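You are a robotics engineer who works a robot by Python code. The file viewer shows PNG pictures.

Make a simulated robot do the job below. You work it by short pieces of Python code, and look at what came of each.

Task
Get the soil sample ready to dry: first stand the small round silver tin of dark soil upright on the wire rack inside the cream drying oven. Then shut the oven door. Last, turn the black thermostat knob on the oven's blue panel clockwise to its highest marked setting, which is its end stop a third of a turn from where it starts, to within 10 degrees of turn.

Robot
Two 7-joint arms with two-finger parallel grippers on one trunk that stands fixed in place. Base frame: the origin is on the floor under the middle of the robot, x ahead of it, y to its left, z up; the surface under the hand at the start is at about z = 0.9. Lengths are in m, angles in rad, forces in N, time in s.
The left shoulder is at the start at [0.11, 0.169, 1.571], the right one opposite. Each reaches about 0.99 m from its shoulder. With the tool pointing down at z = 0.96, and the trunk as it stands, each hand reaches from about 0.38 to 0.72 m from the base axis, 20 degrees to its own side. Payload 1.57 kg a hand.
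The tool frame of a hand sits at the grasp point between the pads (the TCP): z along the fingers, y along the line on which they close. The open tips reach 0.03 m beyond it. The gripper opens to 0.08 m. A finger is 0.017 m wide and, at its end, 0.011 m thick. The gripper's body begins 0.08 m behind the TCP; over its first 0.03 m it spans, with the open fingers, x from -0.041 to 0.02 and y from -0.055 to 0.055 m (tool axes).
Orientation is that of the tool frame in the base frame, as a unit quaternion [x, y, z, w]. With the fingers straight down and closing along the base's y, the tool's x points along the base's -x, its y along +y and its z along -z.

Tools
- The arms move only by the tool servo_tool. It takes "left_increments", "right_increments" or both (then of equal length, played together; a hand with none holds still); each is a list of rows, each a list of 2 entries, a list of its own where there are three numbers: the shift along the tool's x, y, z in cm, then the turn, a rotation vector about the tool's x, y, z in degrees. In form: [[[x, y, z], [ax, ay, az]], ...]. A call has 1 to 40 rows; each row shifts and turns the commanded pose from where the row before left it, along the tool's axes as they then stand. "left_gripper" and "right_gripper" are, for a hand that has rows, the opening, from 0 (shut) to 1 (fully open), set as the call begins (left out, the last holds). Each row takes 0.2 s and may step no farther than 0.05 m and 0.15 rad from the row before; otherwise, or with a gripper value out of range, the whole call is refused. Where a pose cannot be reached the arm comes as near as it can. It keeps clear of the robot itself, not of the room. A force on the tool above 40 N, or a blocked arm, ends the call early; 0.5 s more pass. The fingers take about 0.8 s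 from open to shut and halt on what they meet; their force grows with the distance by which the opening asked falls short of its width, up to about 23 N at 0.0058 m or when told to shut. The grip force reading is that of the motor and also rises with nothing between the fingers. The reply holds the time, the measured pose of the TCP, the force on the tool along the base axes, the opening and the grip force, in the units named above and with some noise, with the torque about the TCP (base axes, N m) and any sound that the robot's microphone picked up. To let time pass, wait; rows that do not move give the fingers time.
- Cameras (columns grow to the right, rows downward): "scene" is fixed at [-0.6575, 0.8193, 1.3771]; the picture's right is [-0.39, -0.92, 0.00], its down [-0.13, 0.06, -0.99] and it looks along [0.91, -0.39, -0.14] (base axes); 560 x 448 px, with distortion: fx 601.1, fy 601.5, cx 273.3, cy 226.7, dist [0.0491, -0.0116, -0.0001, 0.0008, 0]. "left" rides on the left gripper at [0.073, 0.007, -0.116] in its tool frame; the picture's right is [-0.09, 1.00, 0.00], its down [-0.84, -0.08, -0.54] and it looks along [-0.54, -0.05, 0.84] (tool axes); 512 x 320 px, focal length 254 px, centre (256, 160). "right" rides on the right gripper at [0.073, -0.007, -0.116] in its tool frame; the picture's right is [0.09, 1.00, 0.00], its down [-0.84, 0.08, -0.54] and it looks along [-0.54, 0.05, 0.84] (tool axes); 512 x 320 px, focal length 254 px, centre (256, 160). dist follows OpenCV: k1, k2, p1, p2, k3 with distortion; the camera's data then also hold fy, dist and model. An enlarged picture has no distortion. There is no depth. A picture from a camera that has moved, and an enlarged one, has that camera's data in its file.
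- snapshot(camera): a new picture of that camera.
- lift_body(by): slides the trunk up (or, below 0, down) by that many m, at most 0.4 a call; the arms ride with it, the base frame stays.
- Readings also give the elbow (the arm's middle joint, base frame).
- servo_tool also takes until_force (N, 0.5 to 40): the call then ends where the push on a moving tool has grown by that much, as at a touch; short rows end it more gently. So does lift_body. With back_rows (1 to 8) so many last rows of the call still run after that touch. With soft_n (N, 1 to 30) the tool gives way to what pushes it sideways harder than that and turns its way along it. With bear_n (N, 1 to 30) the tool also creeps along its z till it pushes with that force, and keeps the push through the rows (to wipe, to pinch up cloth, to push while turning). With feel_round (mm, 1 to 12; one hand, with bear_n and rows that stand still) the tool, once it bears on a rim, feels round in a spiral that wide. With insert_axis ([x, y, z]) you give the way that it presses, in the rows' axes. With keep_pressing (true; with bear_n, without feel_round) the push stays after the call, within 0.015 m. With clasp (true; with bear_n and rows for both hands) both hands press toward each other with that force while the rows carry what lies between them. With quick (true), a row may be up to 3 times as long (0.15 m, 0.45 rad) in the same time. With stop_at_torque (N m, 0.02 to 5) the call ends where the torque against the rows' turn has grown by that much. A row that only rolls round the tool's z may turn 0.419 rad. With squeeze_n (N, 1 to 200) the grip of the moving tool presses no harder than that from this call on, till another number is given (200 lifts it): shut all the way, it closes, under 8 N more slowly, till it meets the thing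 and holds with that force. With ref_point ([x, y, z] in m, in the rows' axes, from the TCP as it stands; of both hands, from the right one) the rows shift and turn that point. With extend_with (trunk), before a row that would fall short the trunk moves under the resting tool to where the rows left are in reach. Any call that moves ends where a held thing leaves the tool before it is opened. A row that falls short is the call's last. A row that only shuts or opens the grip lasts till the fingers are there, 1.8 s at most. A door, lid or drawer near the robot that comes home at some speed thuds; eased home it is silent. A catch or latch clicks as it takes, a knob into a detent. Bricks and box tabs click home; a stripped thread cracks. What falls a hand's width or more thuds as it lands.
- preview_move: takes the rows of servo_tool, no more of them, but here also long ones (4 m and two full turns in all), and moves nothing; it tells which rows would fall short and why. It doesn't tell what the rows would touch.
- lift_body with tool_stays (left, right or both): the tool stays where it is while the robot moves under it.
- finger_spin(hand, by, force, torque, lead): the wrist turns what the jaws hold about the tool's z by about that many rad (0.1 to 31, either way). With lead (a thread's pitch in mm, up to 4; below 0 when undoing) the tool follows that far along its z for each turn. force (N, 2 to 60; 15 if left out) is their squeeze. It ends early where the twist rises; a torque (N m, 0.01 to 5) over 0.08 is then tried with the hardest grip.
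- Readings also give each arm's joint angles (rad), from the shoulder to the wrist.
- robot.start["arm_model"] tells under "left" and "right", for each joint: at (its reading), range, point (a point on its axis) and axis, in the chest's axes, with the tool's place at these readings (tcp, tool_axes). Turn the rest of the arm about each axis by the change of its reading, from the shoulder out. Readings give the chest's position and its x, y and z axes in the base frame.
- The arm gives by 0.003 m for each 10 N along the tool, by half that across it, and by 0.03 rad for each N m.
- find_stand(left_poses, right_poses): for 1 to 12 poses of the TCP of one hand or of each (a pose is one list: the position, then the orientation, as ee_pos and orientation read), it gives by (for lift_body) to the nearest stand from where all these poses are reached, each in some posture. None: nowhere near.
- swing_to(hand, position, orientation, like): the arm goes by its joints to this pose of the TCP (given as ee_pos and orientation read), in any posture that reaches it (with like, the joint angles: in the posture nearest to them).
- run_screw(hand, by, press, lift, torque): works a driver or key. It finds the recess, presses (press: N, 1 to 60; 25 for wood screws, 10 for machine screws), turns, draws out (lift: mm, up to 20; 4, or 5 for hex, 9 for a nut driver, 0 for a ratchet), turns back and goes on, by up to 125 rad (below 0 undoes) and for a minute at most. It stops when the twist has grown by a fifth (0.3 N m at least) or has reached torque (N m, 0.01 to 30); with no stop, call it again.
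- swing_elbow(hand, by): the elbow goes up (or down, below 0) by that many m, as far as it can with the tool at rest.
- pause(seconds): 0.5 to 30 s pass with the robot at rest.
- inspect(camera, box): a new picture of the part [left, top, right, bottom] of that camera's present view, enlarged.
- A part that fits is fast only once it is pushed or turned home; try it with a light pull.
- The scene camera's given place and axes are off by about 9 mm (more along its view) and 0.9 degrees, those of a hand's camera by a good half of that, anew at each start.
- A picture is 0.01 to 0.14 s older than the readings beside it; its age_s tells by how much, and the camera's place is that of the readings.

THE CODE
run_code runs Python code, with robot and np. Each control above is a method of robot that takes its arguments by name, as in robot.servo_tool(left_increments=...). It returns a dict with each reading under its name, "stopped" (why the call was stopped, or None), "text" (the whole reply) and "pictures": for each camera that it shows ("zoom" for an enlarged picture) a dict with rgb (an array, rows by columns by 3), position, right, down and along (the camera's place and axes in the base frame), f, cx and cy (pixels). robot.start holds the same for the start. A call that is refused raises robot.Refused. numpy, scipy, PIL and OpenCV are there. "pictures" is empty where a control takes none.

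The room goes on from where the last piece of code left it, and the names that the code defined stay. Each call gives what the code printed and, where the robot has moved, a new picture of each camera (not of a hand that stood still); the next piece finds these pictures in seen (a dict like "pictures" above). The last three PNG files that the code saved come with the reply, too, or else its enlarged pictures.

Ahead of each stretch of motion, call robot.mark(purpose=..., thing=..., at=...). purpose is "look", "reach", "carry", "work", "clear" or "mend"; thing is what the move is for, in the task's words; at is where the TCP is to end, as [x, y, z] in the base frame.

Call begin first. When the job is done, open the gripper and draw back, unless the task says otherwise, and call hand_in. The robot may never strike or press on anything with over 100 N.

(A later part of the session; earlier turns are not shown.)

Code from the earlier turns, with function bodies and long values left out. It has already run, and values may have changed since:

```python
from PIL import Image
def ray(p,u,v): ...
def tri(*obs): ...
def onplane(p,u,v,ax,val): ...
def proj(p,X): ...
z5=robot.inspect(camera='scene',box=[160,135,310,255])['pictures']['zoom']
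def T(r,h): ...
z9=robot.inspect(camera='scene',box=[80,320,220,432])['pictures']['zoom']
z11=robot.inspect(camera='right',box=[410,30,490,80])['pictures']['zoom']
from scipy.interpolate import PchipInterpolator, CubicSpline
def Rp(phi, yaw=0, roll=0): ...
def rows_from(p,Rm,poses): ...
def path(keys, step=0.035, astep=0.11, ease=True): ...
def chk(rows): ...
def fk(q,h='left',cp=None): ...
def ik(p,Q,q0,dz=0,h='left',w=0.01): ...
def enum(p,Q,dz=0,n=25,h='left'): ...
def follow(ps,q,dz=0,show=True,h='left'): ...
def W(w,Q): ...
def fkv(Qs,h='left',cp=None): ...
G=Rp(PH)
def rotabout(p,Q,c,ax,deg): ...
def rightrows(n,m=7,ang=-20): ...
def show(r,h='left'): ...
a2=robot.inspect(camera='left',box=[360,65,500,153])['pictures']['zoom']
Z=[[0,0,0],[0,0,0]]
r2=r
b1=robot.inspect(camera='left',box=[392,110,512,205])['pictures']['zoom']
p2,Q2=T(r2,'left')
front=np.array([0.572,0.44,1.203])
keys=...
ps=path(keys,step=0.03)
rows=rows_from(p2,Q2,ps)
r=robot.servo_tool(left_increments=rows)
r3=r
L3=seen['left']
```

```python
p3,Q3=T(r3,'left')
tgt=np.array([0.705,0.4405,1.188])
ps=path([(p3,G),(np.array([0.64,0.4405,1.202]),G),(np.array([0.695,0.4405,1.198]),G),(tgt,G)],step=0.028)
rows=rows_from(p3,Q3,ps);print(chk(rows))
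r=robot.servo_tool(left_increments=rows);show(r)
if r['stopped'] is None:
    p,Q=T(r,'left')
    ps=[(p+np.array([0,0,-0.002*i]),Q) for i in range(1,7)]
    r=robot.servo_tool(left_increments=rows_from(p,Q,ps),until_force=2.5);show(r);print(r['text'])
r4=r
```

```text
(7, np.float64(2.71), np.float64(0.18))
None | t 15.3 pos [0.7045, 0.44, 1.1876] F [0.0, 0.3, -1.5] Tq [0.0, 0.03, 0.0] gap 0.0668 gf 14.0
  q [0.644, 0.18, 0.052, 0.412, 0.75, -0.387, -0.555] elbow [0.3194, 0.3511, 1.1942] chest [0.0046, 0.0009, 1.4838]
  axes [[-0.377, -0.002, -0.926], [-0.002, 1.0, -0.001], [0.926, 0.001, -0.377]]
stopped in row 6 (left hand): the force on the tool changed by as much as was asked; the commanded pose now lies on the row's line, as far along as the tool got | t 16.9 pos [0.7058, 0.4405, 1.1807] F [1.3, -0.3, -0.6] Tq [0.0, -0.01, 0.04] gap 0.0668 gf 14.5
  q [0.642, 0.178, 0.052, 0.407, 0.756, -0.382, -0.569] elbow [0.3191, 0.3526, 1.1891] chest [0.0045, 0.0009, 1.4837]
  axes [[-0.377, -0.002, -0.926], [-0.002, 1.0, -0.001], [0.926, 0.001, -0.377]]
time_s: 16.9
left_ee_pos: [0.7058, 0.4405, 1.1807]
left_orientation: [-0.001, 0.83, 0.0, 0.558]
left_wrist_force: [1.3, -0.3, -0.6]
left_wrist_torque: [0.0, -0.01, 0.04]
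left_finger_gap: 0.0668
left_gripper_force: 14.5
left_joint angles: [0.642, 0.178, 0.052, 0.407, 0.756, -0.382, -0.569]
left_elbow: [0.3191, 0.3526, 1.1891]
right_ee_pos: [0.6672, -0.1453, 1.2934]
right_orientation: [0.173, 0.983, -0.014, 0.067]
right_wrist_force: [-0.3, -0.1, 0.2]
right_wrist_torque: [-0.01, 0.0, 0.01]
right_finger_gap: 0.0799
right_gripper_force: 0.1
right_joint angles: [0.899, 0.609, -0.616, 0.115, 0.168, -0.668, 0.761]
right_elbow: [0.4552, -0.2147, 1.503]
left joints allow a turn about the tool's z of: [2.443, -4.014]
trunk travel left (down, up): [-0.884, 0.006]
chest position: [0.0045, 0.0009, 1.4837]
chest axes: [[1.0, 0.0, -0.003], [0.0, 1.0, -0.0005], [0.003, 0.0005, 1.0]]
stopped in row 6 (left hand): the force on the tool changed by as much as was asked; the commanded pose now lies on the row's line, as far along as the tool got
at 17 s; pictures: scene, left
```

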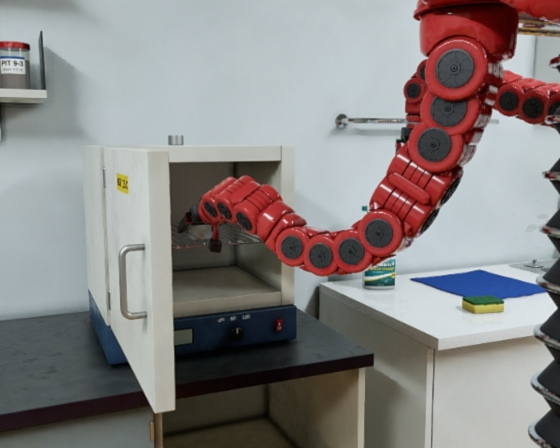

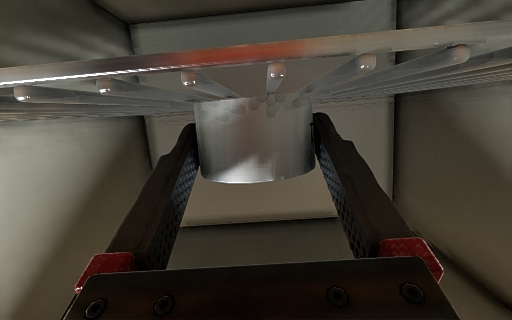

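```python
p4,Q4=T(r4,'left');q4=np.array(r4['left_joint angles'])
def tip(pt,Q): return (np.array(pt,float)-0.03*Q[:,2],Q)
H=np.array([0.597,0.665]);FO=-0.003   # outer face offset from the hinge along the outward normal
def doorpose(th,r_=0.385,z=1.06,gap=0.0,phi=28,psi=None):
    t=np.radians(th);e=np.array([-np.sin(t),-np.cos(t)]);n=np.array([-np.cos(t),np.sin(t)])
    if psi is None: psi=np.interp(th,[0,25,60,90],[0,-8,-12,-5])
    beta=np.radians(90-th-psi)
    off=0.011*abs(np.cos(beta))+0.0085*np.sin(np.radians(phi))*abs(np.sin(beta))
    c=H+r_*e+(FO+off+gap)*n
    return tip([c[0],c[1],z],Rp(phi,psi))
out=(np.array([0.62,0.4405,1.19]),G)
keysD=[out,(np.array([0.50,0.45,1.175]),G),tip([0.30,0.51,1.10],Rp(26,12)),tip([0.15,0.575,1.065],Rp(28,25)),tip([0.115,0.64,1.06],Rp(28,22)),tip([0.135,0.695,1.06],Rp(28,10)),doorpose(90,gap=0.022)]
psD=path(keysD,step=0.04)
psP=[doorpose(th) for th in np.arange(90,-1,-6)]
o=follow([out]+psD+psP,q4)
print(robot.preview_move(left_increments=rows_from(p4,Q4,[out]+psD+psP))['text'])
```

```text
1 [0.62 0.44 1.19] q [ 0.87  0.18  0.13  0.55  1.01 -0.52 -0.21] e 0.0002 elb [0.27 0.41 1.16] wr [0.42 0.44 1.27]
2 [0.603 0.441 1.189] q [ 0.91  0.17  0.13  0.56  1.05 -0.52 -0.2 ] e 0.0000 elb [0.26 0.41 1.15] wr [0.4  0.44 1.27]
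3 [0.57  0.443 1.185] q [ 0.99  0.16  0.14  0.58  1.13 -0.53 -0.18] e 0.0000 elb [0.23 0.41 1.15] wr [0.37 0.44 1.27]
4 [0.533 0.446 1.18 ] q [ 1.1   0.15  0.15  0.6   1.24 -0.53 -0.19] e 0.0000 elb [0.19 0.42 1.14] wr [0.33 0.45 1.26]
5 [0.496 0.451 1.174] q [ 1.22  0.13  0.17  0.61  1.35 -0.53 -0.21] e 0.0000 elb [0.15 0.41 1.13] wr [0.3  0.45 1.26]
6 [0.459 0.456 1.167] q [ 1.33  0.12  0.18  0.62  1.42 -0.53 -0.21] e 0.0000 elb [0.12 0.41 1.13] wr [0.26 0.45 1.25]
7 [0.423 0.463 1.157] q [ 1.44  0.11  0.2   0.63  1.5  -0.53 -0.26] e 0.0000 elb [0.08 0.4  1.13] wr [0.23 0.45 1.24]
8 [0.387 0.472 1.147] q [ 1.54  0.1   0.22  0.62  1.57 -0.52 -0.34] e 0.0000 elb [0.05 0.38 1.13] wr [0.19 0.45 1.23]
9 [0.351 0.481 1.136] q [ 1.64  0.08  0.24  0.61  1.64 -0.52 -0.45] e 0.0001 elb [0.02 0.36 1.13] wr [0.16 0.45 1.23]
10 [0.316 0.491 1.125] q [ 1.74  0.08  0.25  0.59  1.69 -0.53 -0.58] e 0.0001 elb [-0.    0.34  1.13] wr [0.12 0.46 1.22]
11 [0.281 0.502 1.115] q [ 1.82  0.07  0.26  0.57  1.73 -0.54 -0.7 ] e 0.0001 elb [-0.02  0.33  1.13] wr [0.09 0.46 1.21]
12 [0.244 0.513 1.106] q [ 1.9   0.07  0.27  0.55  1.75 -0.55 -0.81] e 0.0001 elb [-0.03  0.31  1.13] wr [0.06 0.47 1.2 ]
13 [0.206 0.525 1.096] q [ 1.98  0.07  0.28  0.52  1.76 -0.56 -0.91] e 0.0001 elb [-0.05  0.3   1.13] wr [0.02 0.47 1.19]
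14 [0.169 0.538 1.088] q [ 2.05  0.07  0.28  0.5   1.76 -0.57 -1.  ] e 0.0001 elb [-0.06  0.29  1.13] wr [-0.01  0.47  1.19]
15 [0.138 0.554 1.081] q [ 2.09  0.08  0.28  0.47  1.73 -0.58 -1.07] e 0.0000 elb [-0.06  0.29  1.14] wr [-0.04  0.48  1.18]
16 [0.113 0.578 1.077] q [ 2.09  0.1   0.26  0.44  1.69 -0.59 -1.15] e 0.0001 elb [-0.07  0.31  1.14] wr [-0.06  0.5   1.18]
17 [0.093 0.614 1.074] q [ 2.08  0.14  0.22  0.38  1.59 -0.62 -1.28] e 0.0001 elb [-0.07  0.35  1.15] wr [-0.08  0.54  1.18]
18 [0.092 0.65  1.074] q [ 2.05  0.18  0.18  0.32  1.46 -0.64 -1.42] e 0.0001 elb [-0.07  0.4   1.16] wr [-0.09  0.59  1.18]
19 [0.103 0.684 1.074] q [ 2.03  0.24  0.12  0.25  1.28 -0.65 -1.61] e 0.0002 elb [-0.06  0.45  1.19] wr [-0.08  0.64  1.18]
20 [0.119 0.693 1.074] q [ 2.03  0.27  0.07  0.2   1.15 -0.66 -1.75] e 0.0002 elb [-0.05  0.48  1.22] wr [-0.07  0.67  1.18]
21 [0.148 0.696 1.074] q [ 2.02  0.3   0.02  0.14  1.03 -0.65 -1.89] e 0.0005 elb [-0.03  0.51  1.24] wr [-0.04  0.69  1.18]
22 [0.173 0.697 1.074] q [ 2.    0.33  0.    0.1   0.97 -0.63 -1.98] e 0.0032 elb [-0.02  0.53  1.26] wr [-0.02  0.7   1.18]
23 [0.186 0.698 1.074] q [ 1.97  0.33 -0.    0.1   0.96 -0.63 -1.99] e 0.0050 elb [-0.01  0.54  1.26] wr [-0.    0.71  1.18]
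24 [0.186 0.676 1.074] q [ 2.13  0.36 -0.11  0.02  0.84 -0.57 -2.13] e 0.0004 elb [-0.03  0.54  1.29] wr [-0.    0.69  1.17]
25 [0.187 0.636 1.074] q [ 2.31  0.38 -0.22 -0.06  0.77 -0.51 -2.26] e 0.0002 elb [-0.06  0.54  1.31] wr [-0.    0.66  1.17]
26 [0.192 0.597 1.074] q [ 2.44  0.38 -0.3  -0.11  0.74 -0.46 -2.35] e 0.0001 elb [-0.07  0.53  1.32] wr [0.   0.62 1.17]
27 [0.202 0.558 1.074] q [ 2.46  0.39 -0.31 -0.17  0.77 -0.41 -2.51] e 0.0002 elb [-0.07  0.53  1.33] wr [0.01 0.59 1.17]
28 [0.216 0.521 1.074] q [ 2.46  0.39 -0.31 -0.22  0.82 -0.36 -2.68] e 0.0002 elb [-0.07  0.53  1.33] wr [0.03 0.56 1.17]
29 [0.234 0.485 1.074] q [ 2.46  0.38 -0.31 -0.27  0.88 -0.32 -2.85] e 0.0002 elb [-0.07  0.53  1.32] wr [0.05 0.52 1.17]
30 [0.255 0.45  1.074] q [ 2.46  0.35 -0.32 -0.3   0.93 -0.28 -2.97] e 0.0094 elb [-0.06  0.52  1.3 ] wr [0.07 0.5  1.17]
31 [0.28  0.417 1.074] q [ 2.46  0.32 -0.33 -0.3   0.91 -0.25 -2.96] e 0.0233 elb [-0.05  0.52  1.28] wr [0.1  0.48 1.16]
32 [0.309 0.388 1.074] q [ 2.46  0.28 -0.35 -0.3   0.9  -0.22 -2.95] e 0.0335 elb [-0.03  0.51  1.26] wr [0.13 0.46 1.15]
33 [0.34  0.361 1.074] q [ 2.46  0.24 -0.38 -0.3   0.89 -0.17 -2.93] e 0.0393 elb [0.   0.5  1.23] wr [0.17 0.44 1.15]
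34 [0.374 0.338 1.074] q [ 2.46  0.19 -0.42 -0.3   0.87 -0.11 -2.88] e 0.0405 elb [0.04 0.48 1.22] wr [0.21 0.42 1.16]
35 [0.411 0.318 1.074] q [ 2.46  0.13 -0.6  -0.3  -0.18  0.04 -1.52] e 0.0066 elb [0.11 0.48 1.25] wr [0.23 0.35 1.18]
36 [0.449 0.303 1.074] q [ 2.33  0.11 -0.57 -0.29 -0.12  0.09 -1.57] e 0.0001 elb [0.15 0.47 1.24] wr [0.26 0.32 1.17]
37 [0.488 0.291 1.074] q [ 2.21  0.09 -0.57 -0.27 -0.06  0.11 -1.59] e 0.0000 elb [0.19 0.45 1.23] wr [0.3  0.3  1.17]
38 [0.529 0.283 1.074] q [ 2.1   0.08 -0.57 -0.23 -0.    0.11 -1.6 ] e 0.0000 elb [0.23 0.44 1.23] wr [0.34 0.29 1.17]
39 [0.57  0.28  1.074] q [ 1.99  0.08 -0.58 -0.19  0.07  0.1  -1.61] e 0.0000 elb [0.26 0.42 1.23] wr [0.38 0.28 1.17]
left hand would fall short: row 23 (row 23: the arm can't take that pose from this posture; short by 0.006 m and 0.017 rad; another posture of the arm reaches the last pose; with extend_with the robot looks for a place from which the rows are in reach)
at 17 s; pictures: scene
```

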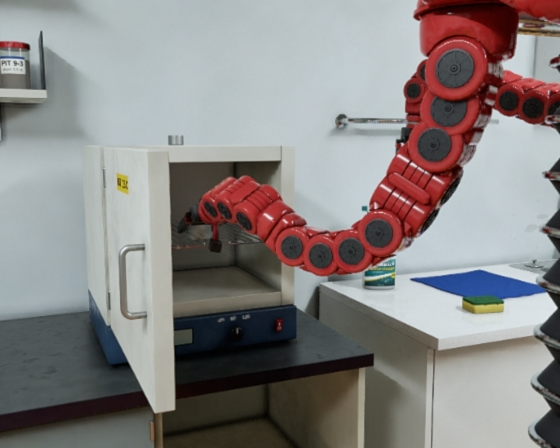

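```python
def doorpose(th,r_=0.398,z=1.062,gap=0.0,phi=36,psi=None):
    t=np.radians(th);e=np.array([-np.sin(t),-np.cos(t)]);n=np.array([-np.cos(t),np.sin(t)])
    if psi is None: psi=np.interp(th,[0,25,60,90],[0,0,2,4])
    beta=np.radians(90-th-psi)
    off=0.011*abs(np.cos(beta))+0.0085*np.sin(np.radians(phi))*abs(np.sin(beta))
    c=H+r_*e+(FO+off+gap)*n
    return tip([c[0],c[1],z],Rp(phi,psi))
keysD=[out,(np.array([0.50,0.45,1.172]),G),tip([0.30,0.51,1.09],Rp(28,14)),tip([0.16,0.57,1.062],Rp(33,26)),tip([0.122,0.635,1.062],Rp(36,24)),tip([0.14,0.685,1.062],Rp(36,16)),doorpose(90,gap=0.018,psi=8)]
psD=path(keysD,step=0.04)
psP=[doorpose(th) for th in np.arange(90,-1,-6)]
o=follow([out]+psD+psP,q4)
print(robot.preview_move(left_increments=rows_from(p4,Q4,[out]+psD+psP))['text'])
```

```text
1 [0.62 0.44 1.19] q [ 0.87  0.18  0.13  0.55  1.01 -0.52 -0.21] e 0.0002 elb [0.27 0.41 1.16] wr [0.42 0.44 1.27]
2 [0.603 0.441 1.188] q [ 0.91  0.17  0.13  0.56  1.05 -0.52 -0.2 ] e 0.0000 elb [0.26 0.41 1.15] wr [0.4  0.44 1.27]
3 [0.57  0.443 1.184] q [ 1.    0.16  0.14  0.58  1.13 -0.53 -0.19] e 0.0000 elb [0.22 0.41 1.14] wr [0.37 0.44 1.26]
4 [0.532 0.447 1.178] q [ 1.11  0.14  0.15  0.6   1.24 -0.53 -0.2 ] e 0.0000 elb [0.19 0.41 1.14] wr [0.33 0.45 1.26]
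5 [0.495 0.451 1.171] q [ 1.22  0.13  0.17  0.61  1.35 -0.53 -0.22] e 0.0000 elb [0.15 0.41 1.13] wr [0.3  0.45 1.25]
6 [0.458 0.456 1.162] q [ 1.33  0.12  0.18  0.62  1.41 -0.53 -0.22] e 0.0000 elb [0.11 0.4  1.13] wr [0.26 0.45 1.25]
7 [0.421 0.463 1.151] q [ 1.43  0.1   0.2   0.63  1.48 -0.53 -0.26] e 0.0000 elb [0.08 0.39 1.13] wr [0.23 0.45 1.24]
8 [0.385 0.472 1.139] q [ 1.54  0.09  0.22  0.62  1.54 -0.52 -0.33] e 0.0000 elb [0.05 0.37 1.13] wr [0.19 0.45 1.23]
9 [0.35  0.481 1.126] q [ 1.63  0.08  0.25  0.61  1.6  -0.52 -0.44] e 0.0001 elb [0.02 0.36 1.13] wr [0.16 0.45 1.22]
10 [0.314 0.492 1.115] q [ 1.72  0.07  0.26  0.6   1.65 -0.52 -0.55] e 0.0001 elb [-0.    0.34  1.13] wr [0.13 0.45 1.21]
11 [0.278 0.502 1.105] q [ 1.81  0.07  0.28  0.58  1.69 -0.53 -0.66] e 0.0001 elb [-0.02  0.32  1.13] wr [0.09 0.46 1.21]
12 [0.241 0.513 1.096] q [ 1.89  0.06  0.29  0.56  1.71 -0.54 -0.74] e 0.0000 elb [-0.04  0.31  1.13] wr [0.06 0.46 1.2 ]
13 [0.202 0.526 1.088] q [ 1.96  0.07  0.3   0.54  1.72 -0.55 -0.83] e 0.0000 elb [-0.05  0.3   1.14] wr [0.03 0.46 1.2 ]
14 [0.166 0.54  1.081] q [ 2.02  0.08  0.31  0.52  1.71 -0.56 -0.89] e 0.0000 elb [-0.06  0.3   1.14] wr [-0.    0.47  1.19]
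15 [0.137 0.559 1.078] q [ 2.04  0.09  0.31  0.5   1.69 -0.56 -0.92] e 0.0000 elb [-0.07  0.3   1.14] wr [-0.02  0.48  1.2 ]
16 [0.112 0.589 1.079] q [ 2.03  0.12  0.29  0.46  1.64 -0.59 -1.01] e 0.0001 elb [-0.07  0.33  1.15] wr [-0.05  0.51  1.2 ]
17 [0.1   0.626 1.08 ] q [ 1.99  0.16  0.26  0.41  1.55 -0.61 -1.1 ] e 0.0001 elb [-0.07  0.37  1.16] wr [-0.06  0.56  1.21]
18 [0.11  0.668 1.08 ] q [ 1.93  0.2   0.21  0.35  1.4  -0.64 -1.27] e 0.0001 elb [-0.05  0.42  1.18] wr [-0.06  0.61  1.21]
19 [0.132 0.684 1.08 ] q [ 1.89  0.23  0.17  0.31  1.31 -0.65 -1.37] e 0.0001 elb [-0.04  0.45  1.19] wr [-0.04  0.64  1.21]
20 [0.16  0.688 1.08 ] q [ 1.85  0.23  0.16  0.3   1.27 -0.65 -1.4 ] e 0.0000 elb [-0.02  0.47  1.19] wr [-0.01  0.66  1.21]
21 [0.175 0.688 1.08 ] q [ 1.83  0.24  0.15  0.3   1.26 -0.65 -1.4 ] e 0.0000 elb [-0.01  0.47  1.19] wr [0.   0.66 1.21]
22 [0.175 0.672 1.08 ] q [ 1.83  0.23  0.16  0.31  1.29 -0.67 -1.43] e 0.0000 elb [-0.01  0.47  1.19] wr [0.   0.66 1.21]
23 [0.176 0.63  1.08 ] q [ 1.84  0.19  0.19  0.36  1.43 -0.68 -1.31] e 0.0001 elb [-0.02  0.43  1.17] wr [0.   0.62 1.21]
24 [0.182 0.589 1.08 ] q [ 1.87  0.16  0.22  0.41  1.55 -0.68 -1.2 ] e 0.0001 elb [-0.03  0.4   1.16] wr [0.01 0.58 1.21]
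25 [0.191 0.549 1.08 ] q [ 1.89  0.13  0.24  0.46  1.64 -0.67 -1.1 ] e 0.0001 elb [-0.04  0.37  1.14] wr [0.02 0.54 1.21]
26 [0.205 0.51  1.08 ] q [ 1.92  0.1   0.26  0.5   1.72 -0.66 -1.01] e 0.0001 elb [-0.04  0.34  1.14] wr [0.03 0.5  1.21]
27 [0.224 0.473 1.08 ] q [ 1.94  0.07  0.27  0.55  1.76 -0.64 -0.92] e 0.0001 elb [-0.04  0.31  1.13] wr [0.05 0.47 1.21]
28 [0.246 0.438 1.08 ] q [ 1.94  0.05  0.27  0.59  1.78 -0.63 -0.82] e 0.0001 elb [-0.03  0.29  1.12] wr [0.07 0.43 1.21]
29 [0.271 0.405 1.08 ] q [ 1.93  0.03  0.26  0.63  1.77 -0.62 -0.71] e 0.0001 elb [-0.02  0.28  1.12] wr [0.1  0.4  1.21]
30 [0.3   0.374 1.08 ] q [ 1.53  0.02  0.55  0.65  1.83 -0.39 -0.52] e 0.0020 elb [-0.06  0.31  1.21] wr [0.13 0.37 1.2 ]
31 [0.333 0.347 1.08 ] q [ 1.26 -0.01  0.63  0.65  1.71 -0.3  -0.37] e 0.0123 elb [-0.03  0.34  1.24] wr [0.15 0.36 1.2 ]
32 [0.368 0.324 1.08 ] q [ 1.05 -0.03  0.63  0.65  1.54 -0.27 -0.19] e 0.0248 elb [0.   0.36 1.24] wr [0.18 0.35 1.19]
33 [0.405 0.304 1.08 ] q [ 0.81 -0.03  0.63  0.65  1.31 -0.26  0.09] e 0.0340 elb [0.05 0.37 1.24] wr [0.23 0.35 1.18]
34 [0.445 0.288 1.08 ] q [ 0.07 -0.22  0.63  0.65 -0.11 -0.31  1.27] e 0.0172 elb [0.1  0.36 1.26] wr [0.26 0.28 1.18]
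35 [0.486 0.277 1.08 ] q [ 0.06 -0.14  0.63  0.65  0.18 -0.34  1.13] e 0.0154 elb [0.14 0.36 1.24] wr [0.31 0.27 1.19]
36 [0.528 0.27  1.08 ] q [ 0.09 -0.04  0.63  0.65  0.56 -0.39  0.96] e 0.0020 elb [0.19 0.37 1.24] wr [0.35 0.27 1.2 ]
37 [0.571 0.267 1.08 ] q [-0.01 -0.    0.62  0.6   0.64 -0.38  0.88] e 0.0001 elb [0.23 0.35 1.24] wr [0.4  0.27 1.21]
left hand would fall short: row 30, 31, 32, 33, 34, 35, 36, 37 (row 30: joint 4 at its end (1 is at the shoulder); short by 0.014 m and 0.0 rad; another posture of the arm reaches the last pose; with extend_with the robot looks for a place from which the rows are in reach)
at 17 s; pictures: scene
```

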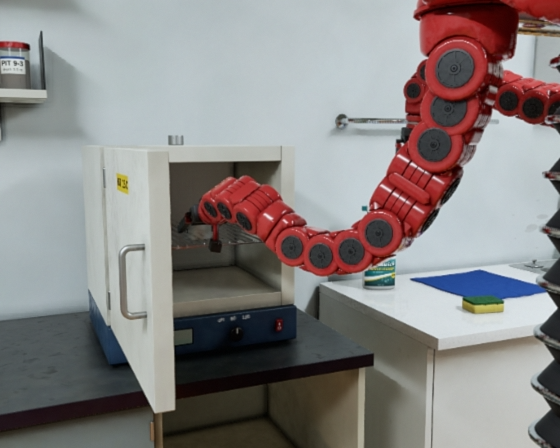

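```python
def doorpose(th,r_=0.398,z=1.055,gap=0.0,phi=None,psi=None):
    t=np.radians(th);e=np.array([-np.sin(t),-np.cos(t)]);n=np.array([-np.cos(t),np.sin(t)])
    if psi is None: psi=float(PchipInterpolator([-10,0,20,45,70,90,100],[0,-3,-12,-10,0,5,5])(th))
    if phi is None: phi=float(PchipInterpolator([-10,0,20,45,70,90,100],[24,22,15,15,26,36,36])(th))
    beta=np.radians(90-th-psi)
    off=0.011*abs(np.cos(beta))+0.0085*np.sin(np.radians(phi))*abs(np.sin(beta))
    c=H+r_*e+(FO+off+gap)*n
    return tip([c[0],c[1],z],Rp(phi,psi))
keysD=[out,(np.array([0.50,0.455,1.168]),G),tip([0.30,0.515,1.085],Rp(27,14)),tip([0.16,0.57,1.056],Rp(33,26)),tip([0.122,0.635,1.055],Rp(36,24)),tip([0.14,0.685,1.055],Rp(36,16)),doorpose(90,gap=0.018,psi=8)]
psD=path(keysD,step=0.04)
psP=[doorpose(th) for th in np.arange(90,-1,-6)]
o=follow([out]+psD+psP,q4)
print(robot.preview_move(left_increments=rows_from(p4,Q4,[out]+psD+psP))['text'])
```

```text
1 [0.62 0.44 1.19] q [ 0.87  0.18  0.13  0.55  1.01 -0.52 -0.21] e 0.0002 elb [0.27 0.41 1.16] wr [0.42 0.44 1.27]
2 [0.603 0.442 1.187] q [ 0.91  0.17  0.13  0.56  1.05 -0.52 -0.2 ] e 0.0000 elb [0.26 0.41 1.15] wr [0.4  0.44 1.27]
3 [0.57  0.445 1.182] q [ 1.    0.16  0.14  0.58  1.13 -0.53 -0.2 ] e 0.0000 elb [0.22 0.41 1.14] wr [0.37 0.45 1.26]
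4 [0.533 0.45  1.175] q [ 1.1   0.14  0.16  0.59  1.24 -0.53 -0.22] e 0.0000 elb [0.19 0.41 1.14] wr [0.33 0.45 1.26]
5 [0.496 0.456 1.167] q [ 1.21  0.13  0.17  0.6   1.34 -0.53 -0.27] e 0.0000 elb [0.15 0.41 1.13] wr [0.3  0.45 1.25]
6 [0.459 0.462 1.157] q [ 1.32  0.11  0.19  0.61  1.41 -0.52 -0.28] e 0.0000 elb [0.12 0.4  1.13] wr [0.26 0.45 1.24]
7 [0.423 0.47  1.146] q [ 1.42  0.1   0.2   0.61  1.47 -0.52 -0.32] e 0.0000 elb [0.08 0.39 1.13] wr [0.23 0.45 1.23]
8 [0.387 0.478 1.134] q [ 1.52  0.08  0.22  0.61  1.53 -0.52 -0.4 ] e 0.0000 elb [0.05 0.37 1.12] wr [0.19 0.45 1.22]
9 [0.351 0.487 1.121] q [ 1.62  0.07  0.24  0.6   1.59 -0.51 -0.51] e 0.0001 elb [0.02 0.35 1.12] wr [0.16 0.46 1.21]
10 [0.316 0.497 1.11 ] q [ 1.71  0.06  0.26  0.58  1.64 -0.52 -0.62] e 0.0001 elb [0.   0.34 1.13] wr [0.13 0.46 1.2 ]
11 [0.28  0.507 1.1  ] q [ 1.8   0.06  0.27  0.56  1.68 -0.53 -0.73] e 0.0001 elb [-0.02  0.32  1.13] wr [0.09 0.46 1.2 ]
12 [0.243 0.517 1.091] q [ 1.88  0.06  0.29  0.55  1.7  -0.53 -0.8 ] e 0.0000 elb [-0.03  0.31  1.13] wr [0.06 0.46 1.19]
13 [0.203 0.528 1.082] q [ 1.95  0.06  0.3   0.53  1.71 -0.55 -0.88] e 0.0000 elb [-0.05  0.3   1.13] wr [0.03 0.47 1.19]
14 [0.167 0.542 1.075] q [ 2.01  0.07  0.3   0.51  1.7  -0.56 -0.93] e 0.0000 elb [-0.06  0.29  1.14] wr [-0.    0.47  1.19]
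15 [0.137 0.559 1.072] q [ 2.03  0.09  0.31  0.49  1.68 -0.56 -0.95] e 0.0000 elb [-0.07  0.3   1.14] wr [-0.02  0.48  1.19]
16 [0.112 0.589 1.072] q [ 2.02  0.12  0.29  0.45  1.63 -0.59 -1.04] e 0.0001 elb [-0.07  0.33  1.15] wr [-0.05  0.51  1.19]
17 [0.1   0.626 1.073] q [ 1.98  0.15  0.27  0.41  1.54 -0.61 -1.13] e 0.0001 elb [-0.07  0.37  1.16] wr [-0.06  0.56  1.2 ]
18 [0.11  0.668 1.073] q [ 1.93  0.2   0.21  0.34  1.38 -0.64 -1.3 ] e 0.0001 elb [-0.05  0.42  1.18] wr [-0.06  0.61  1.2 ]
19 [0.132 0.684 1.073] q [ 1.89  0.23  0.17  0.31  1.29 -0.65 -1.4 ] e 0.0001 elb [-0.03  0.45  1.19] wr [-0.04  0.64  1.2 ]
20 [0.16  0.688 1.073] q [ 1.85  0.23  0.15  0.3   1.26 -0.65 -1.43] e 0.0000 elb [-0.02  0.47  1.19] wr [-0.01  0.66  1.2 ]
21 [0.175 0.688 1.073] q [ 1.83  0.23  0.15  0.3   1.25 -0.65 -1.43] e 0.0000 elb [-0.01  0.47  1.19] wr [0.   0.66 1.2 ]
22 [0.175 0.671 1.073] q [ 1.83  0.23  0.16  0.31  1.28 -0.67 -1.44] e 0.0000 elb [-0.01  0.47  1.19] wr [0.   0.66 1.2 ]
23 [0.176 0.63  1.072] q [ 1.85  0.19  0.19  0.36  1.43 -0.67 -1.35] e 0.0001 elb [-0.02  0.43  1.17] wr [-0.    0.62  1.19]
24 [0.18  0.589 1.07 ] q [ 1.9   0.15  0.2   0.38  1.54 -0.67 -1.34] e 0.0000 elb [-0.03  0.39  1.15] wr [-0.    0.58  1.18]
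25 [0.189 0.55  1.069] q [ 1.94  0.12  0.2   0.4   1.63 -0.68 -1.35] e 0.0000 elb [-0.03  0.36  1.13] wr [-0.    0.55  1.17]
26 [0.203 0.512 1.067] q [ 1.96  0.08  0.21  0.42  1.7  -0.68 -1.36] e 0.0000 elb [-0.02  0.33  1.12] wr [0.01 0.52 1.15]
27 [0.22  0.475 1.065] q [ 1.97  0.05  0.21  0.43  1.75 -0.68 -1.4 ] e 0.0000 elb [-0.01  0.3   1.11] wr [0.02 0.49 1.14]
28 [0.243 0.44  1.064] q [ 1.95  0.02  0.2   0.44  1.78 -0.68 -1.44] e 0.0000 elb [0.   0.28 1.11] wr [0.04 0.47 1.13]
29 [0.269 0.408 1.063] q [ 1.92 -0.01  0.2   0.46  1.78 -0.67 -1.45] e 0.0000 elb [0.02 0.26 1.1 ] wr [0.06 0.44 1.12]
30 [0.299 0.378 1.063] q [ 1.88 -0.04  0.19  0.48  1.76 -0.65 -1.43] e 0.0000 elb [0.03 0.23 1.1 ] wr [0.09 0.42 1.12]
31 [0.332 0.351 1.063] q [ 1.81 -0.07  0.17  0.51  1.71 -0.63 -1.4 ] e 0.0000 elb [0.05 0.22 1.1 ] wr [0.13 0.39 1.12]
32 [0.367 0.327 1.063] q [ 1.72 -0.09  0.13  0.53  1.63 -0.61 -1.37] e 0.0000 elb [0.07 0.2  1.09] wr [0.16 0.37 1.12]
33 [0.405 0.308 1.063] q [ 1.6  -0.1   0.09  0.54  1.53 -0.59 -1.33] e 0.0000 elb [0.1  0.19 1.09] wr [0.2  0.35 1.12]
34 [0.445 0.293 1.063] q [ 1.45 -0.11  0.03  0.55  1.39 -0.57 -1.29] e 0.0001 elb [0.13 0.18 1.09] wr [0.24 0.34 1.12]
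35 [0.486 0.28  1.064] q [ 1.3  -0.11 -0.04  0.57  1.19 -0.54 -1.2 ] e 0.0001 elb [0.16 0.17 1.09] wr [0.28 0.31 1.13]
36 [0.527 0.272 1.065] q [ 1.11 -0.1  -0.13  0.58  0.92 -0.53 -1.09] e 0.0001 elb [0.2  0.16 1.1 ] wr [0.33 0.29 1.14]
37 [0.568 0.268 1.066] q [ 0.94 -0.07 -0.2   0.59  0.66 -0.51 -1.01] e 0.0001 elb [0.24 0.15 1.1 ] wr [0.37 0.28 1.15]
every row is in reach
at 17 s; pictures: scene
```

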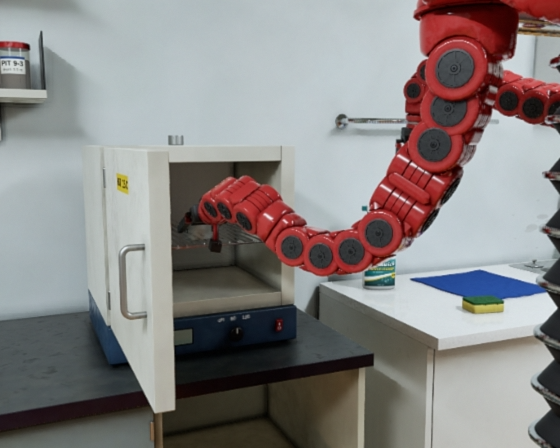

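```python
outp=np.array([0.585,0.443,1.186])
robot.mark(purpose='clear',thing='small round silver tin of dark soil',at=[float(x) for x in outp])
r=robot.servo_tool(left_increments=[Z],left_gripper=1.0);show(r)
p,Q=T(r,'left')
if r['left_finger_gap']>0.078:
    ps=path([(p,Q),(p+[-0.05,0,0.006],G),(outp,G)],step=0.035)
    r=robot.servo_tool(left_increments=rows_from(p,Q,ps));show(r)
r5=r
d1=robot.inspect(camera='scene',box=[165,170,275,258])['pictures']['zoom']
```

```text
None | t 17.4 pos [0.7053, 0.4406, 1.1831] F [0.2, 0.1, -0.6] Tq [0.0, 0.0, -0.01] gap 0.0801 gf 0.1
  q [0.642, 0.178, 0.052, 0.407, 0.754, -0.382, -0.567] elbow [0.3171, 0.3547, 1.1928] chest [0.0042, 0.0008, 1.4838]
  axes [[-0.377, -0.003, -0.926], [-0.003, 1.0, -0.002], [0.926, 0.002, -0.377]]
None | t 19.1 pos [0.585, 0.4433, 1.185] F [0.2, 0.2, 1.1] Tq [0.03, 0.0, -0.01] gap 0.0801 gf 0.0
  q [0.908, 0.086, 0.054, 0.524, 0.923, -0.463, -0.564] elbow [0.2256, 0.3455, 1.1609] chest [0.0037, 0.0002, 1.4846]
  axes [[-0.371, -0.002, -0.929], [0.005, 1.0, -0.004], [0.929, -0.006, -0.371]]
at 19 s; pictures: scene, left, 057_zoom.png
```

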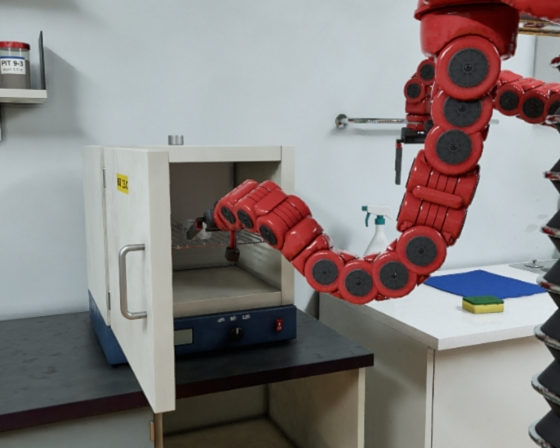

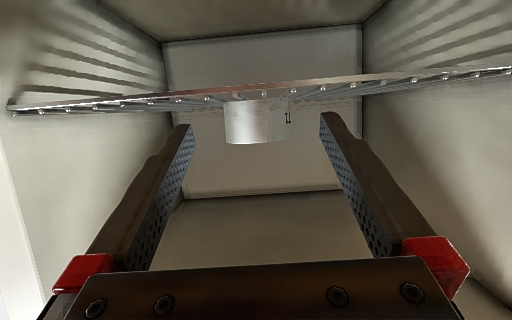

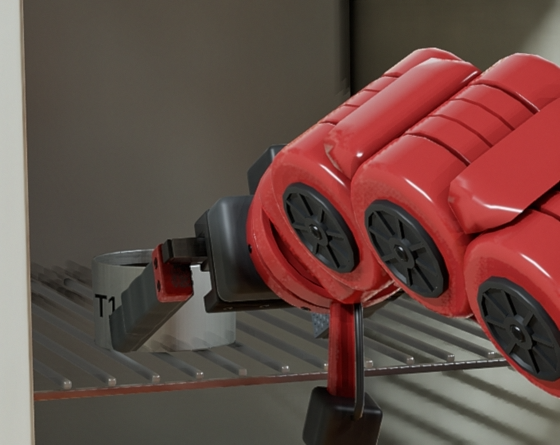

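```python
p5,Q5=T(r5,'left')
keysD=[(p5,Q5),(np.array([0.50,0.455,1.166]),G),tip([0.30,0.515,1.085],Rp(27,14)),tip([0.16,0.57,1.056],Rp(33,26)),tip([0.122,0.635,1.055],Rp(36,24)),tip([0.14,0.687,1.055],Rp(36,16)),doorpose(90,gap=0.018,psi=8)]
psD=path(keysD,step=0.04);rows=rows_from(p5,Q5,psD);print(chk(rows))
pv=robot.preview_move(left_increments=rows)['text'];print(pv)
if 'every row' in pv:
    robot.mark(purpose='reach',thing='oven door',at=[float(x) for x in psD[-1][0]])
    r=robot.servo_tool(left_increments=rows,left_gripper=0.0);show(r);r6=r
```

```text
(19, np.float64(4.42), np.float64(5.39))
every row is in reach
None | t 23.5 pos [0.1742, 0.687, 1.0735] F [1.1, 0.2, -0.4] Tq [0.0, -0.03, -0.01] gap 0.0001 gf 7.5
  q [1.7, 0.244, 0.183, 0.262, 1.253, -0.614, -1.48] elbow [-0.013, 0.4656, 1.2079] chest [0.0026, 0.0011, 1.4843]
  axes [[-0.583, -0.081, -0.808], [-0.143, 0.99, 0.004], [0.8, 0.117, -0.589]]
at 24 s; pictures: scene, left
```

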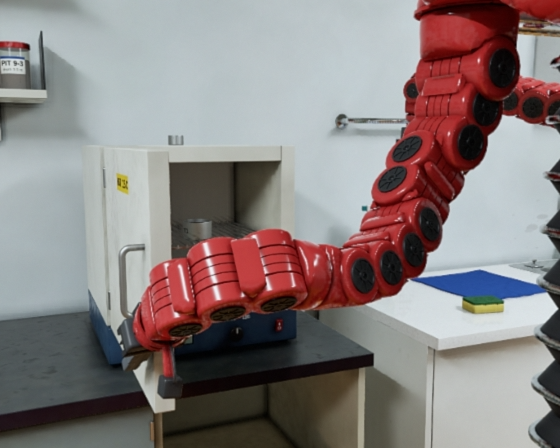

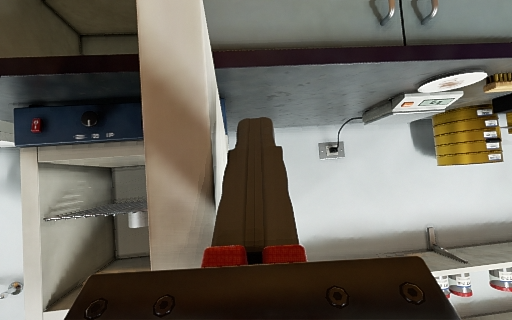

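```python
L6=seen['left'];S6=seen['scene']
def vline(*obs):
    A=[];b=[]
    for o in obs:
        c,d=ray(*o);n=np.array([-d[1],d[0]]);n/=np.linalg.norm(n);A.append(n);b.append(n@c[:2])
    return np.linalg.lstsq(np.array(A),np.array(b),rcond=None)[0]
print('outer',vline((L6,202,2),(z9,301,370)),vline((L6,214,200),(z9,301,370)))
print('inner',vline((L6,137,2),(z9,380,357)),vline((L6,149,260),(z9,380,357)))
for uv in [(202,2),(214,200),(137,2),(149,260)]: print(uv,onplane(L6,*uv,0,0.165))
print('hinge side',onplane(L6,222,110,0,0.605),onplane(L6,226,180,0,0.605))
e1=robot.inspect(camera='left',box=[130,60,290,220])['pictures']['zoom']
e2=robot.inspect(camera='scene',box=[165,195,245,259])['pictures']['zoom']
e3=robot.inspect(camera='left',box=[10,90,138,170])['pictures']['zoom']
```

```text
outer [0.0864 0.6718] [0.089  0.6712]
inner [0.2288 0.6123] [0.2177 0.6149]
(202, 2) [0.165  0.6659 0.9936]
(214, 200) [0.165  0.6651 1.0961]
(137, 2) [0.165  0.6333 0.9931]
(149, 260) [0.165  0.6325 1.1218]
hinge side [0.605  0.6608 0.9331] [0.605  0.6586 1.0907]
at 24 s; pictures: 062_zoom.png, 063_zoom.png, 064_zoom.png
```

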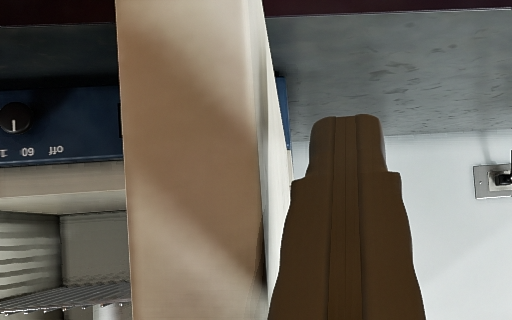

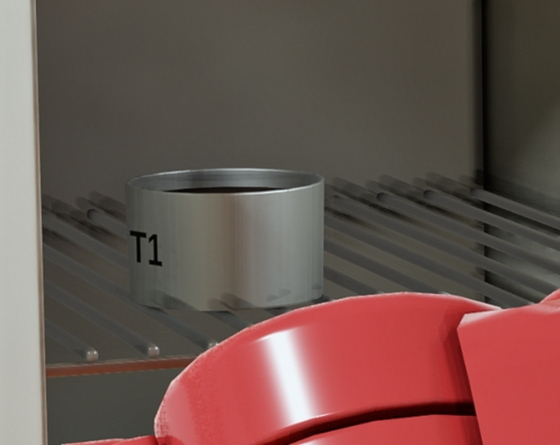

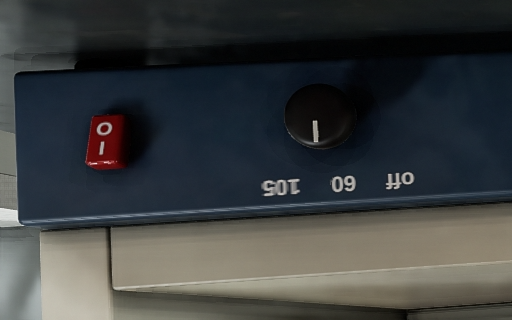

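```python
p6,Q6=T(r6,'left')
wts=np.r_[0.35,0.55,0.8,np.ones(21),0.9,0.8,0.7,0.6,0.5,0.4,0.3]
ths=90.5-np.cumsum(wts)/wts.sum()*(90.5-6)
psP=[doorpose(90,gap=0.012,psi=6.5),doorpose(90,gap=0.005)]+[doorpose(t) for t in ths]
rows=rows_from(p6,Q6,psP);print(chk(rows))
pv=robot.preview_move(left_increments=rows)['text'];print(pv)
if 'every row' in pv:
    robot.mark(purpose='work',thing='oven door',at=[float(x) for x in doorpose(0)[0]])
    r=robot.servo_tool(left_increments=rows);show(r);r7=r;print(r['text'])
```

```text
(33, np.float64(2.24), np.float64(2.39))
every row is in reach
None | t 31.3 pos [0.5272, 0.2731, 1.0664] F [0.2, 0.6, -0.6] Tq [0.02, -0.02, -0.04] gap 0.0001 gf 7.7
  q [0.62, -0.108, 0.18, 0.562, 1.019, -0.271, -0.674] elbow [0.1104, 0.2347, 1.1098] chest [0.0036, -0.0003, 1.4836]
  axes [[-0.334, 0.04, -0.942], [0.104, 0.995, 0.005], [0.937, -0.096, -0.337]]
time_s: 31.3
left_ee_pos: [0.5272, 0.2731, 1.0664]
left_orientation: [0.044, 0.816, -0.028, 0.575]
left_wrist_force: [0.2, 0.6, -0.6]
left_wrist_torque: [0.02, -0.02, -0.04]
left_finger_gap: 0.0001
left_gripper_force: 7.7
left_joint angles: [0.62, -0.108, 0.18, 0.562, 1.019, -0.271, -0.674]
left_elbow: [0.1104, 0.2347, 1.1098]
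right_ee_pos: [0.6665, -0.1473, 1.2943]
right_orientation: [0.173, 0.983, -0.013, 0.067]
right_wrist_force: [0.2, 0.4, -0.7]
right_wrist_torque: [-0.01, 0.02, -0.04]
right_finger_gap: 0.0799
right_gripper_force: 0.2
right_joint angles: [0.894, 0.609, -0.611, 0.115, 0.169, -0.668, 0.759]
right_elbow: [0.4604, -0.2121, 1.5022]
left joints allow a turn about the tool's z of: [3.665, -4.712]
trunk travel left (down, up): [-0.884, 0.006]
chest position: [0.0036, -0.0003, 1.4836]
chest axes: [[1.0, 0.0, -0.0023], [0.0, 1.0, 0.0], [0.0023, 0.0, 1.0]]
at 31 s; pictures: scene, left
```

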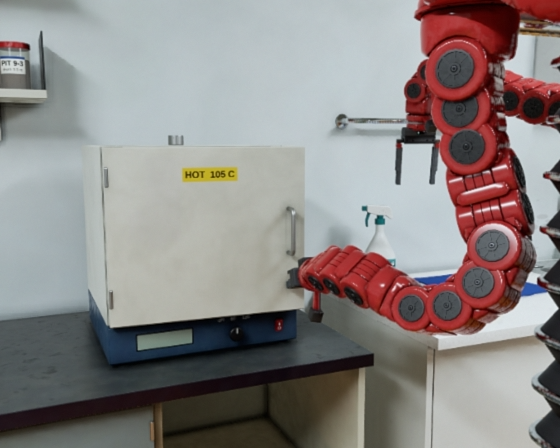

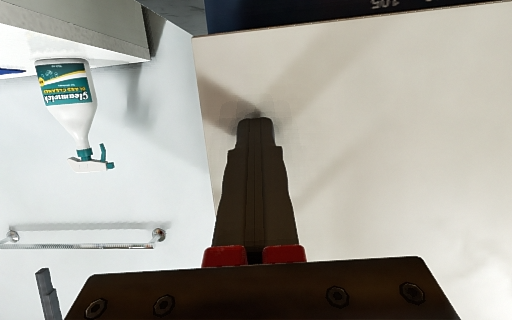

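```python
p7,Q7=T(r7,'left')
ps=[doorpose(t) for t in np.arange(5.5,-0.6,-0.5)]
rows=rows_from(p7,Q7,ps);print(chk(rows),ps[-1][0])
r=robot.servo_tool(left_increments=rows,until_force=7);show(r);r8=r;print(r['text'])
p,Q=T(r,'left');print('tip',p+Q@np.array([-0.0085,0,0.03]))
f1=robot.inspect(camera='scene',box=[75,130,345,346])['pictures']['zoom']
f2=robot.inspect(camera='scene',box=[80,270,170,342])['pictures']['zoom']
```

```text
(13, np.float64(0.41), np.float64(0.51)) [0.5719 0.2684 1.0663]
stopped in row 10 (left hand): the force on the tool changed by as much as was asked; the commanded pose now lies on the row's line, as far along as the tool got | t 33.8 pos [0.5529, 0.2689, 1.0643] F [-1.3, 0.3, -0.4] Tq [0.0, 0.05, -0.02] gap 0.0001 gf 7.6
  q [0.527, -0.089, 0.098, 0.559, 0.775, -0.295, -0.567] elbow [0.1422, 0.2229, 1.1045] chest [0.0036, -0.0004, 1.4836]
  axes [[-0.367, 0.022, -0.93], [0.067, 0.998, -0.003], [0.928, -0.063, -0.368]]
time_s: 33.8
left_ee_pos: [0.5529, 0.2689, 1.0643]
left_orientation: [0.027, 0.827, -0.02, 0.562]
left_wrist_force: [-1.3, 0.3, -0.4]
left_wrist_torque: [0.0, 0.05, -0.02]
left_finger_gap: 0.0001
left_gripper_force: 7.6
left_joint angles: [0.527, -0.089, 0.098, 0.559, 0.775, -0.295, -0.567]
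left_elbow: [0.1422, 0.2229, 1.1045]
right_ee_pos: [0.6665, -0.1475, 1.2943]
right_orientation: [0.173, 0.983, -0.013, 0.067]
right_wrist_force: [-0.1, -0.3, -0.1]
right_wrist_torque: [0.03, -0.01, 0.02]
right_finger_gap: 0.0799
right_gripper_force: 0.0
right_joint angles: [0.894, 0.609, -0.611, 0.115, 0.169, -0.668, 0.759]
right_elbow: [0.4604, -0.2121, 1.5022]
left joints allow a turn about the tool's z of: [3.84, -4.538]
trunk travel left (down, up): [-0.883, 0.007]
chest position: [0.0036, -0.0004, 1.4836]
chest axes: [[1.0, 0.0, -0.0022], [0.0, 1.0, 0.0001], [0.0022, -0.0001, 1.0]]
heard: click
stopped in row 10 (left hand): the force on the tool changed by as much as was asked; the commanded pose now lies on the row's line, as far along as the tool got
tip [0.5839 0.2668 1.0612]
at 34 s; pictures: scene, left, 069_zoom.png, 070_zoom.png
```

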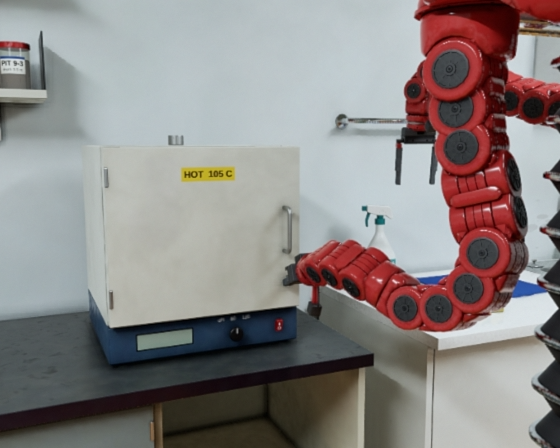

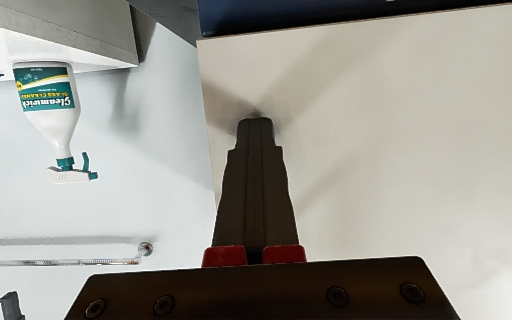

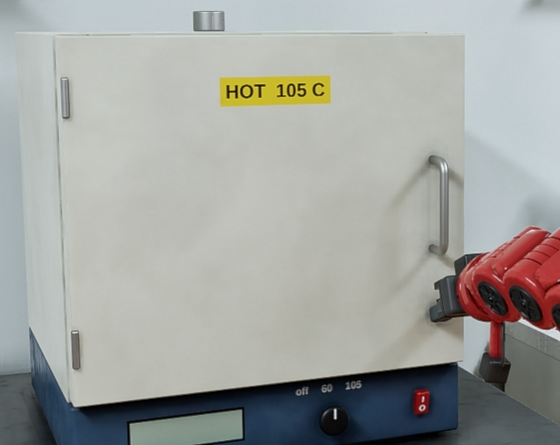

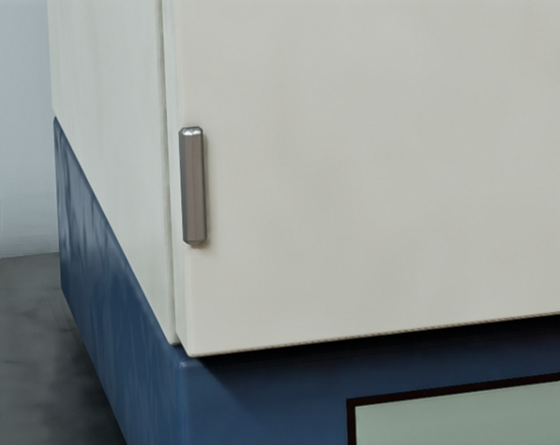

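```python
for z in [0.987,0.989]:
    print('door bottom corners',onplane(f1,74,407,2,z),onplane(f1,464,360,2,z))
print('door corners on x=.585',[onplane(f1,u,v,0,0.585) for u,v in [(74,407),(464,360),(56,36),(464,35)]])
def corr(p):
    q=dict(p);q['cx']=p['cx']+3.3*p['f']/723;q['cy']=p['cy']+3.3*p['f']/723;return q
A2,B1,E3=corr(a2),corr(b1),corr(e3)
print('mark inner',tri((A2,221,179),(B1,381,148),(E3,315.5,121)))
print('mark tip',tri((A2,219,221),(B1,377.5,199),(E3,316,142)))
print('60',tri((A2,185,282),(B1,315,256),(E3,344,184)))
print('105',tri((A2,74,290),(B1,179,265),(E3,281,187)))
for x in [0.578,0.58,0.582]:
    print(x,'inner',onplane(A2,221,179,0,x),onplane(B1,381,148,0,x),onplane(E3,315.5,121,0,x),'tip',onplane(A2,219,221,0,x),onplane(B1,377.5,199,0,x))
def bright(p,name,g=0.45):
    im=(255*(p['rgb']/255.)**g).astype(np.uint8);Image.fromarray(im).resize((im.shape[1]*2,im.shape[0]*2),Image.BICUBIC).save(name)
bright(a2,'ka.png');bright(b1,'kb.png');bright(z11,'kc.png')
```

```text
door bottom corners [0.6015 0.659  0.987 ] [0.6069 0.2175 0.987 ]
door bottom corners [0.5951 0.6598 0.989 ] [0.6004 0.2206 0.989 ]
door corners on x=.585 [array([0.585 , 0.6611, 0.9921]), array([0.585 , 0.2279, 0.9938]), array([0.585 , 0.6641, 1.3617]), array([0.585 , 0.2304, 1.3606])]
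mark inner (array([0.5799, 0.3865, 0.9459]), [0.0013, 0.0011, 0.0023])
mark tip (array([0.5798, 0.3864, 0.9566]), [0.0013, 0.0009, 0.0021])
60 (array([0.5998, 0.389 , 0.9749]), [0.0012, 0.0007, 0.0019])
105 (array([0.5988, 0.3579, 0.9745]), [0.0011, 0.0007, 0.0018])
0.578 inner [0.578  0.3848 0.9469] [0.578  0.3849 0.9466] [0.578  0.3882 0.9441] tip [0.578  0.3846 0.9575] [0.578 0.385 0.957]
0.58 inner [0.58  0.386 0.947] [0.58   0.3865 0.947 ] [0.58   0.3871 0.9436] tip [0.58   0.3858 0.9577] [0.58   0.3865 0.9576]
0.582 inner [0.582  0.3871 0.9472] [0.582  0.388  0.9474] [0.582  0.3861 0.9431] tip [0.582  0.3869 0.9579] [0.582  0.3881 0.9582]
at 34 s; pictures: ka.png, kb.png, kc.png
```

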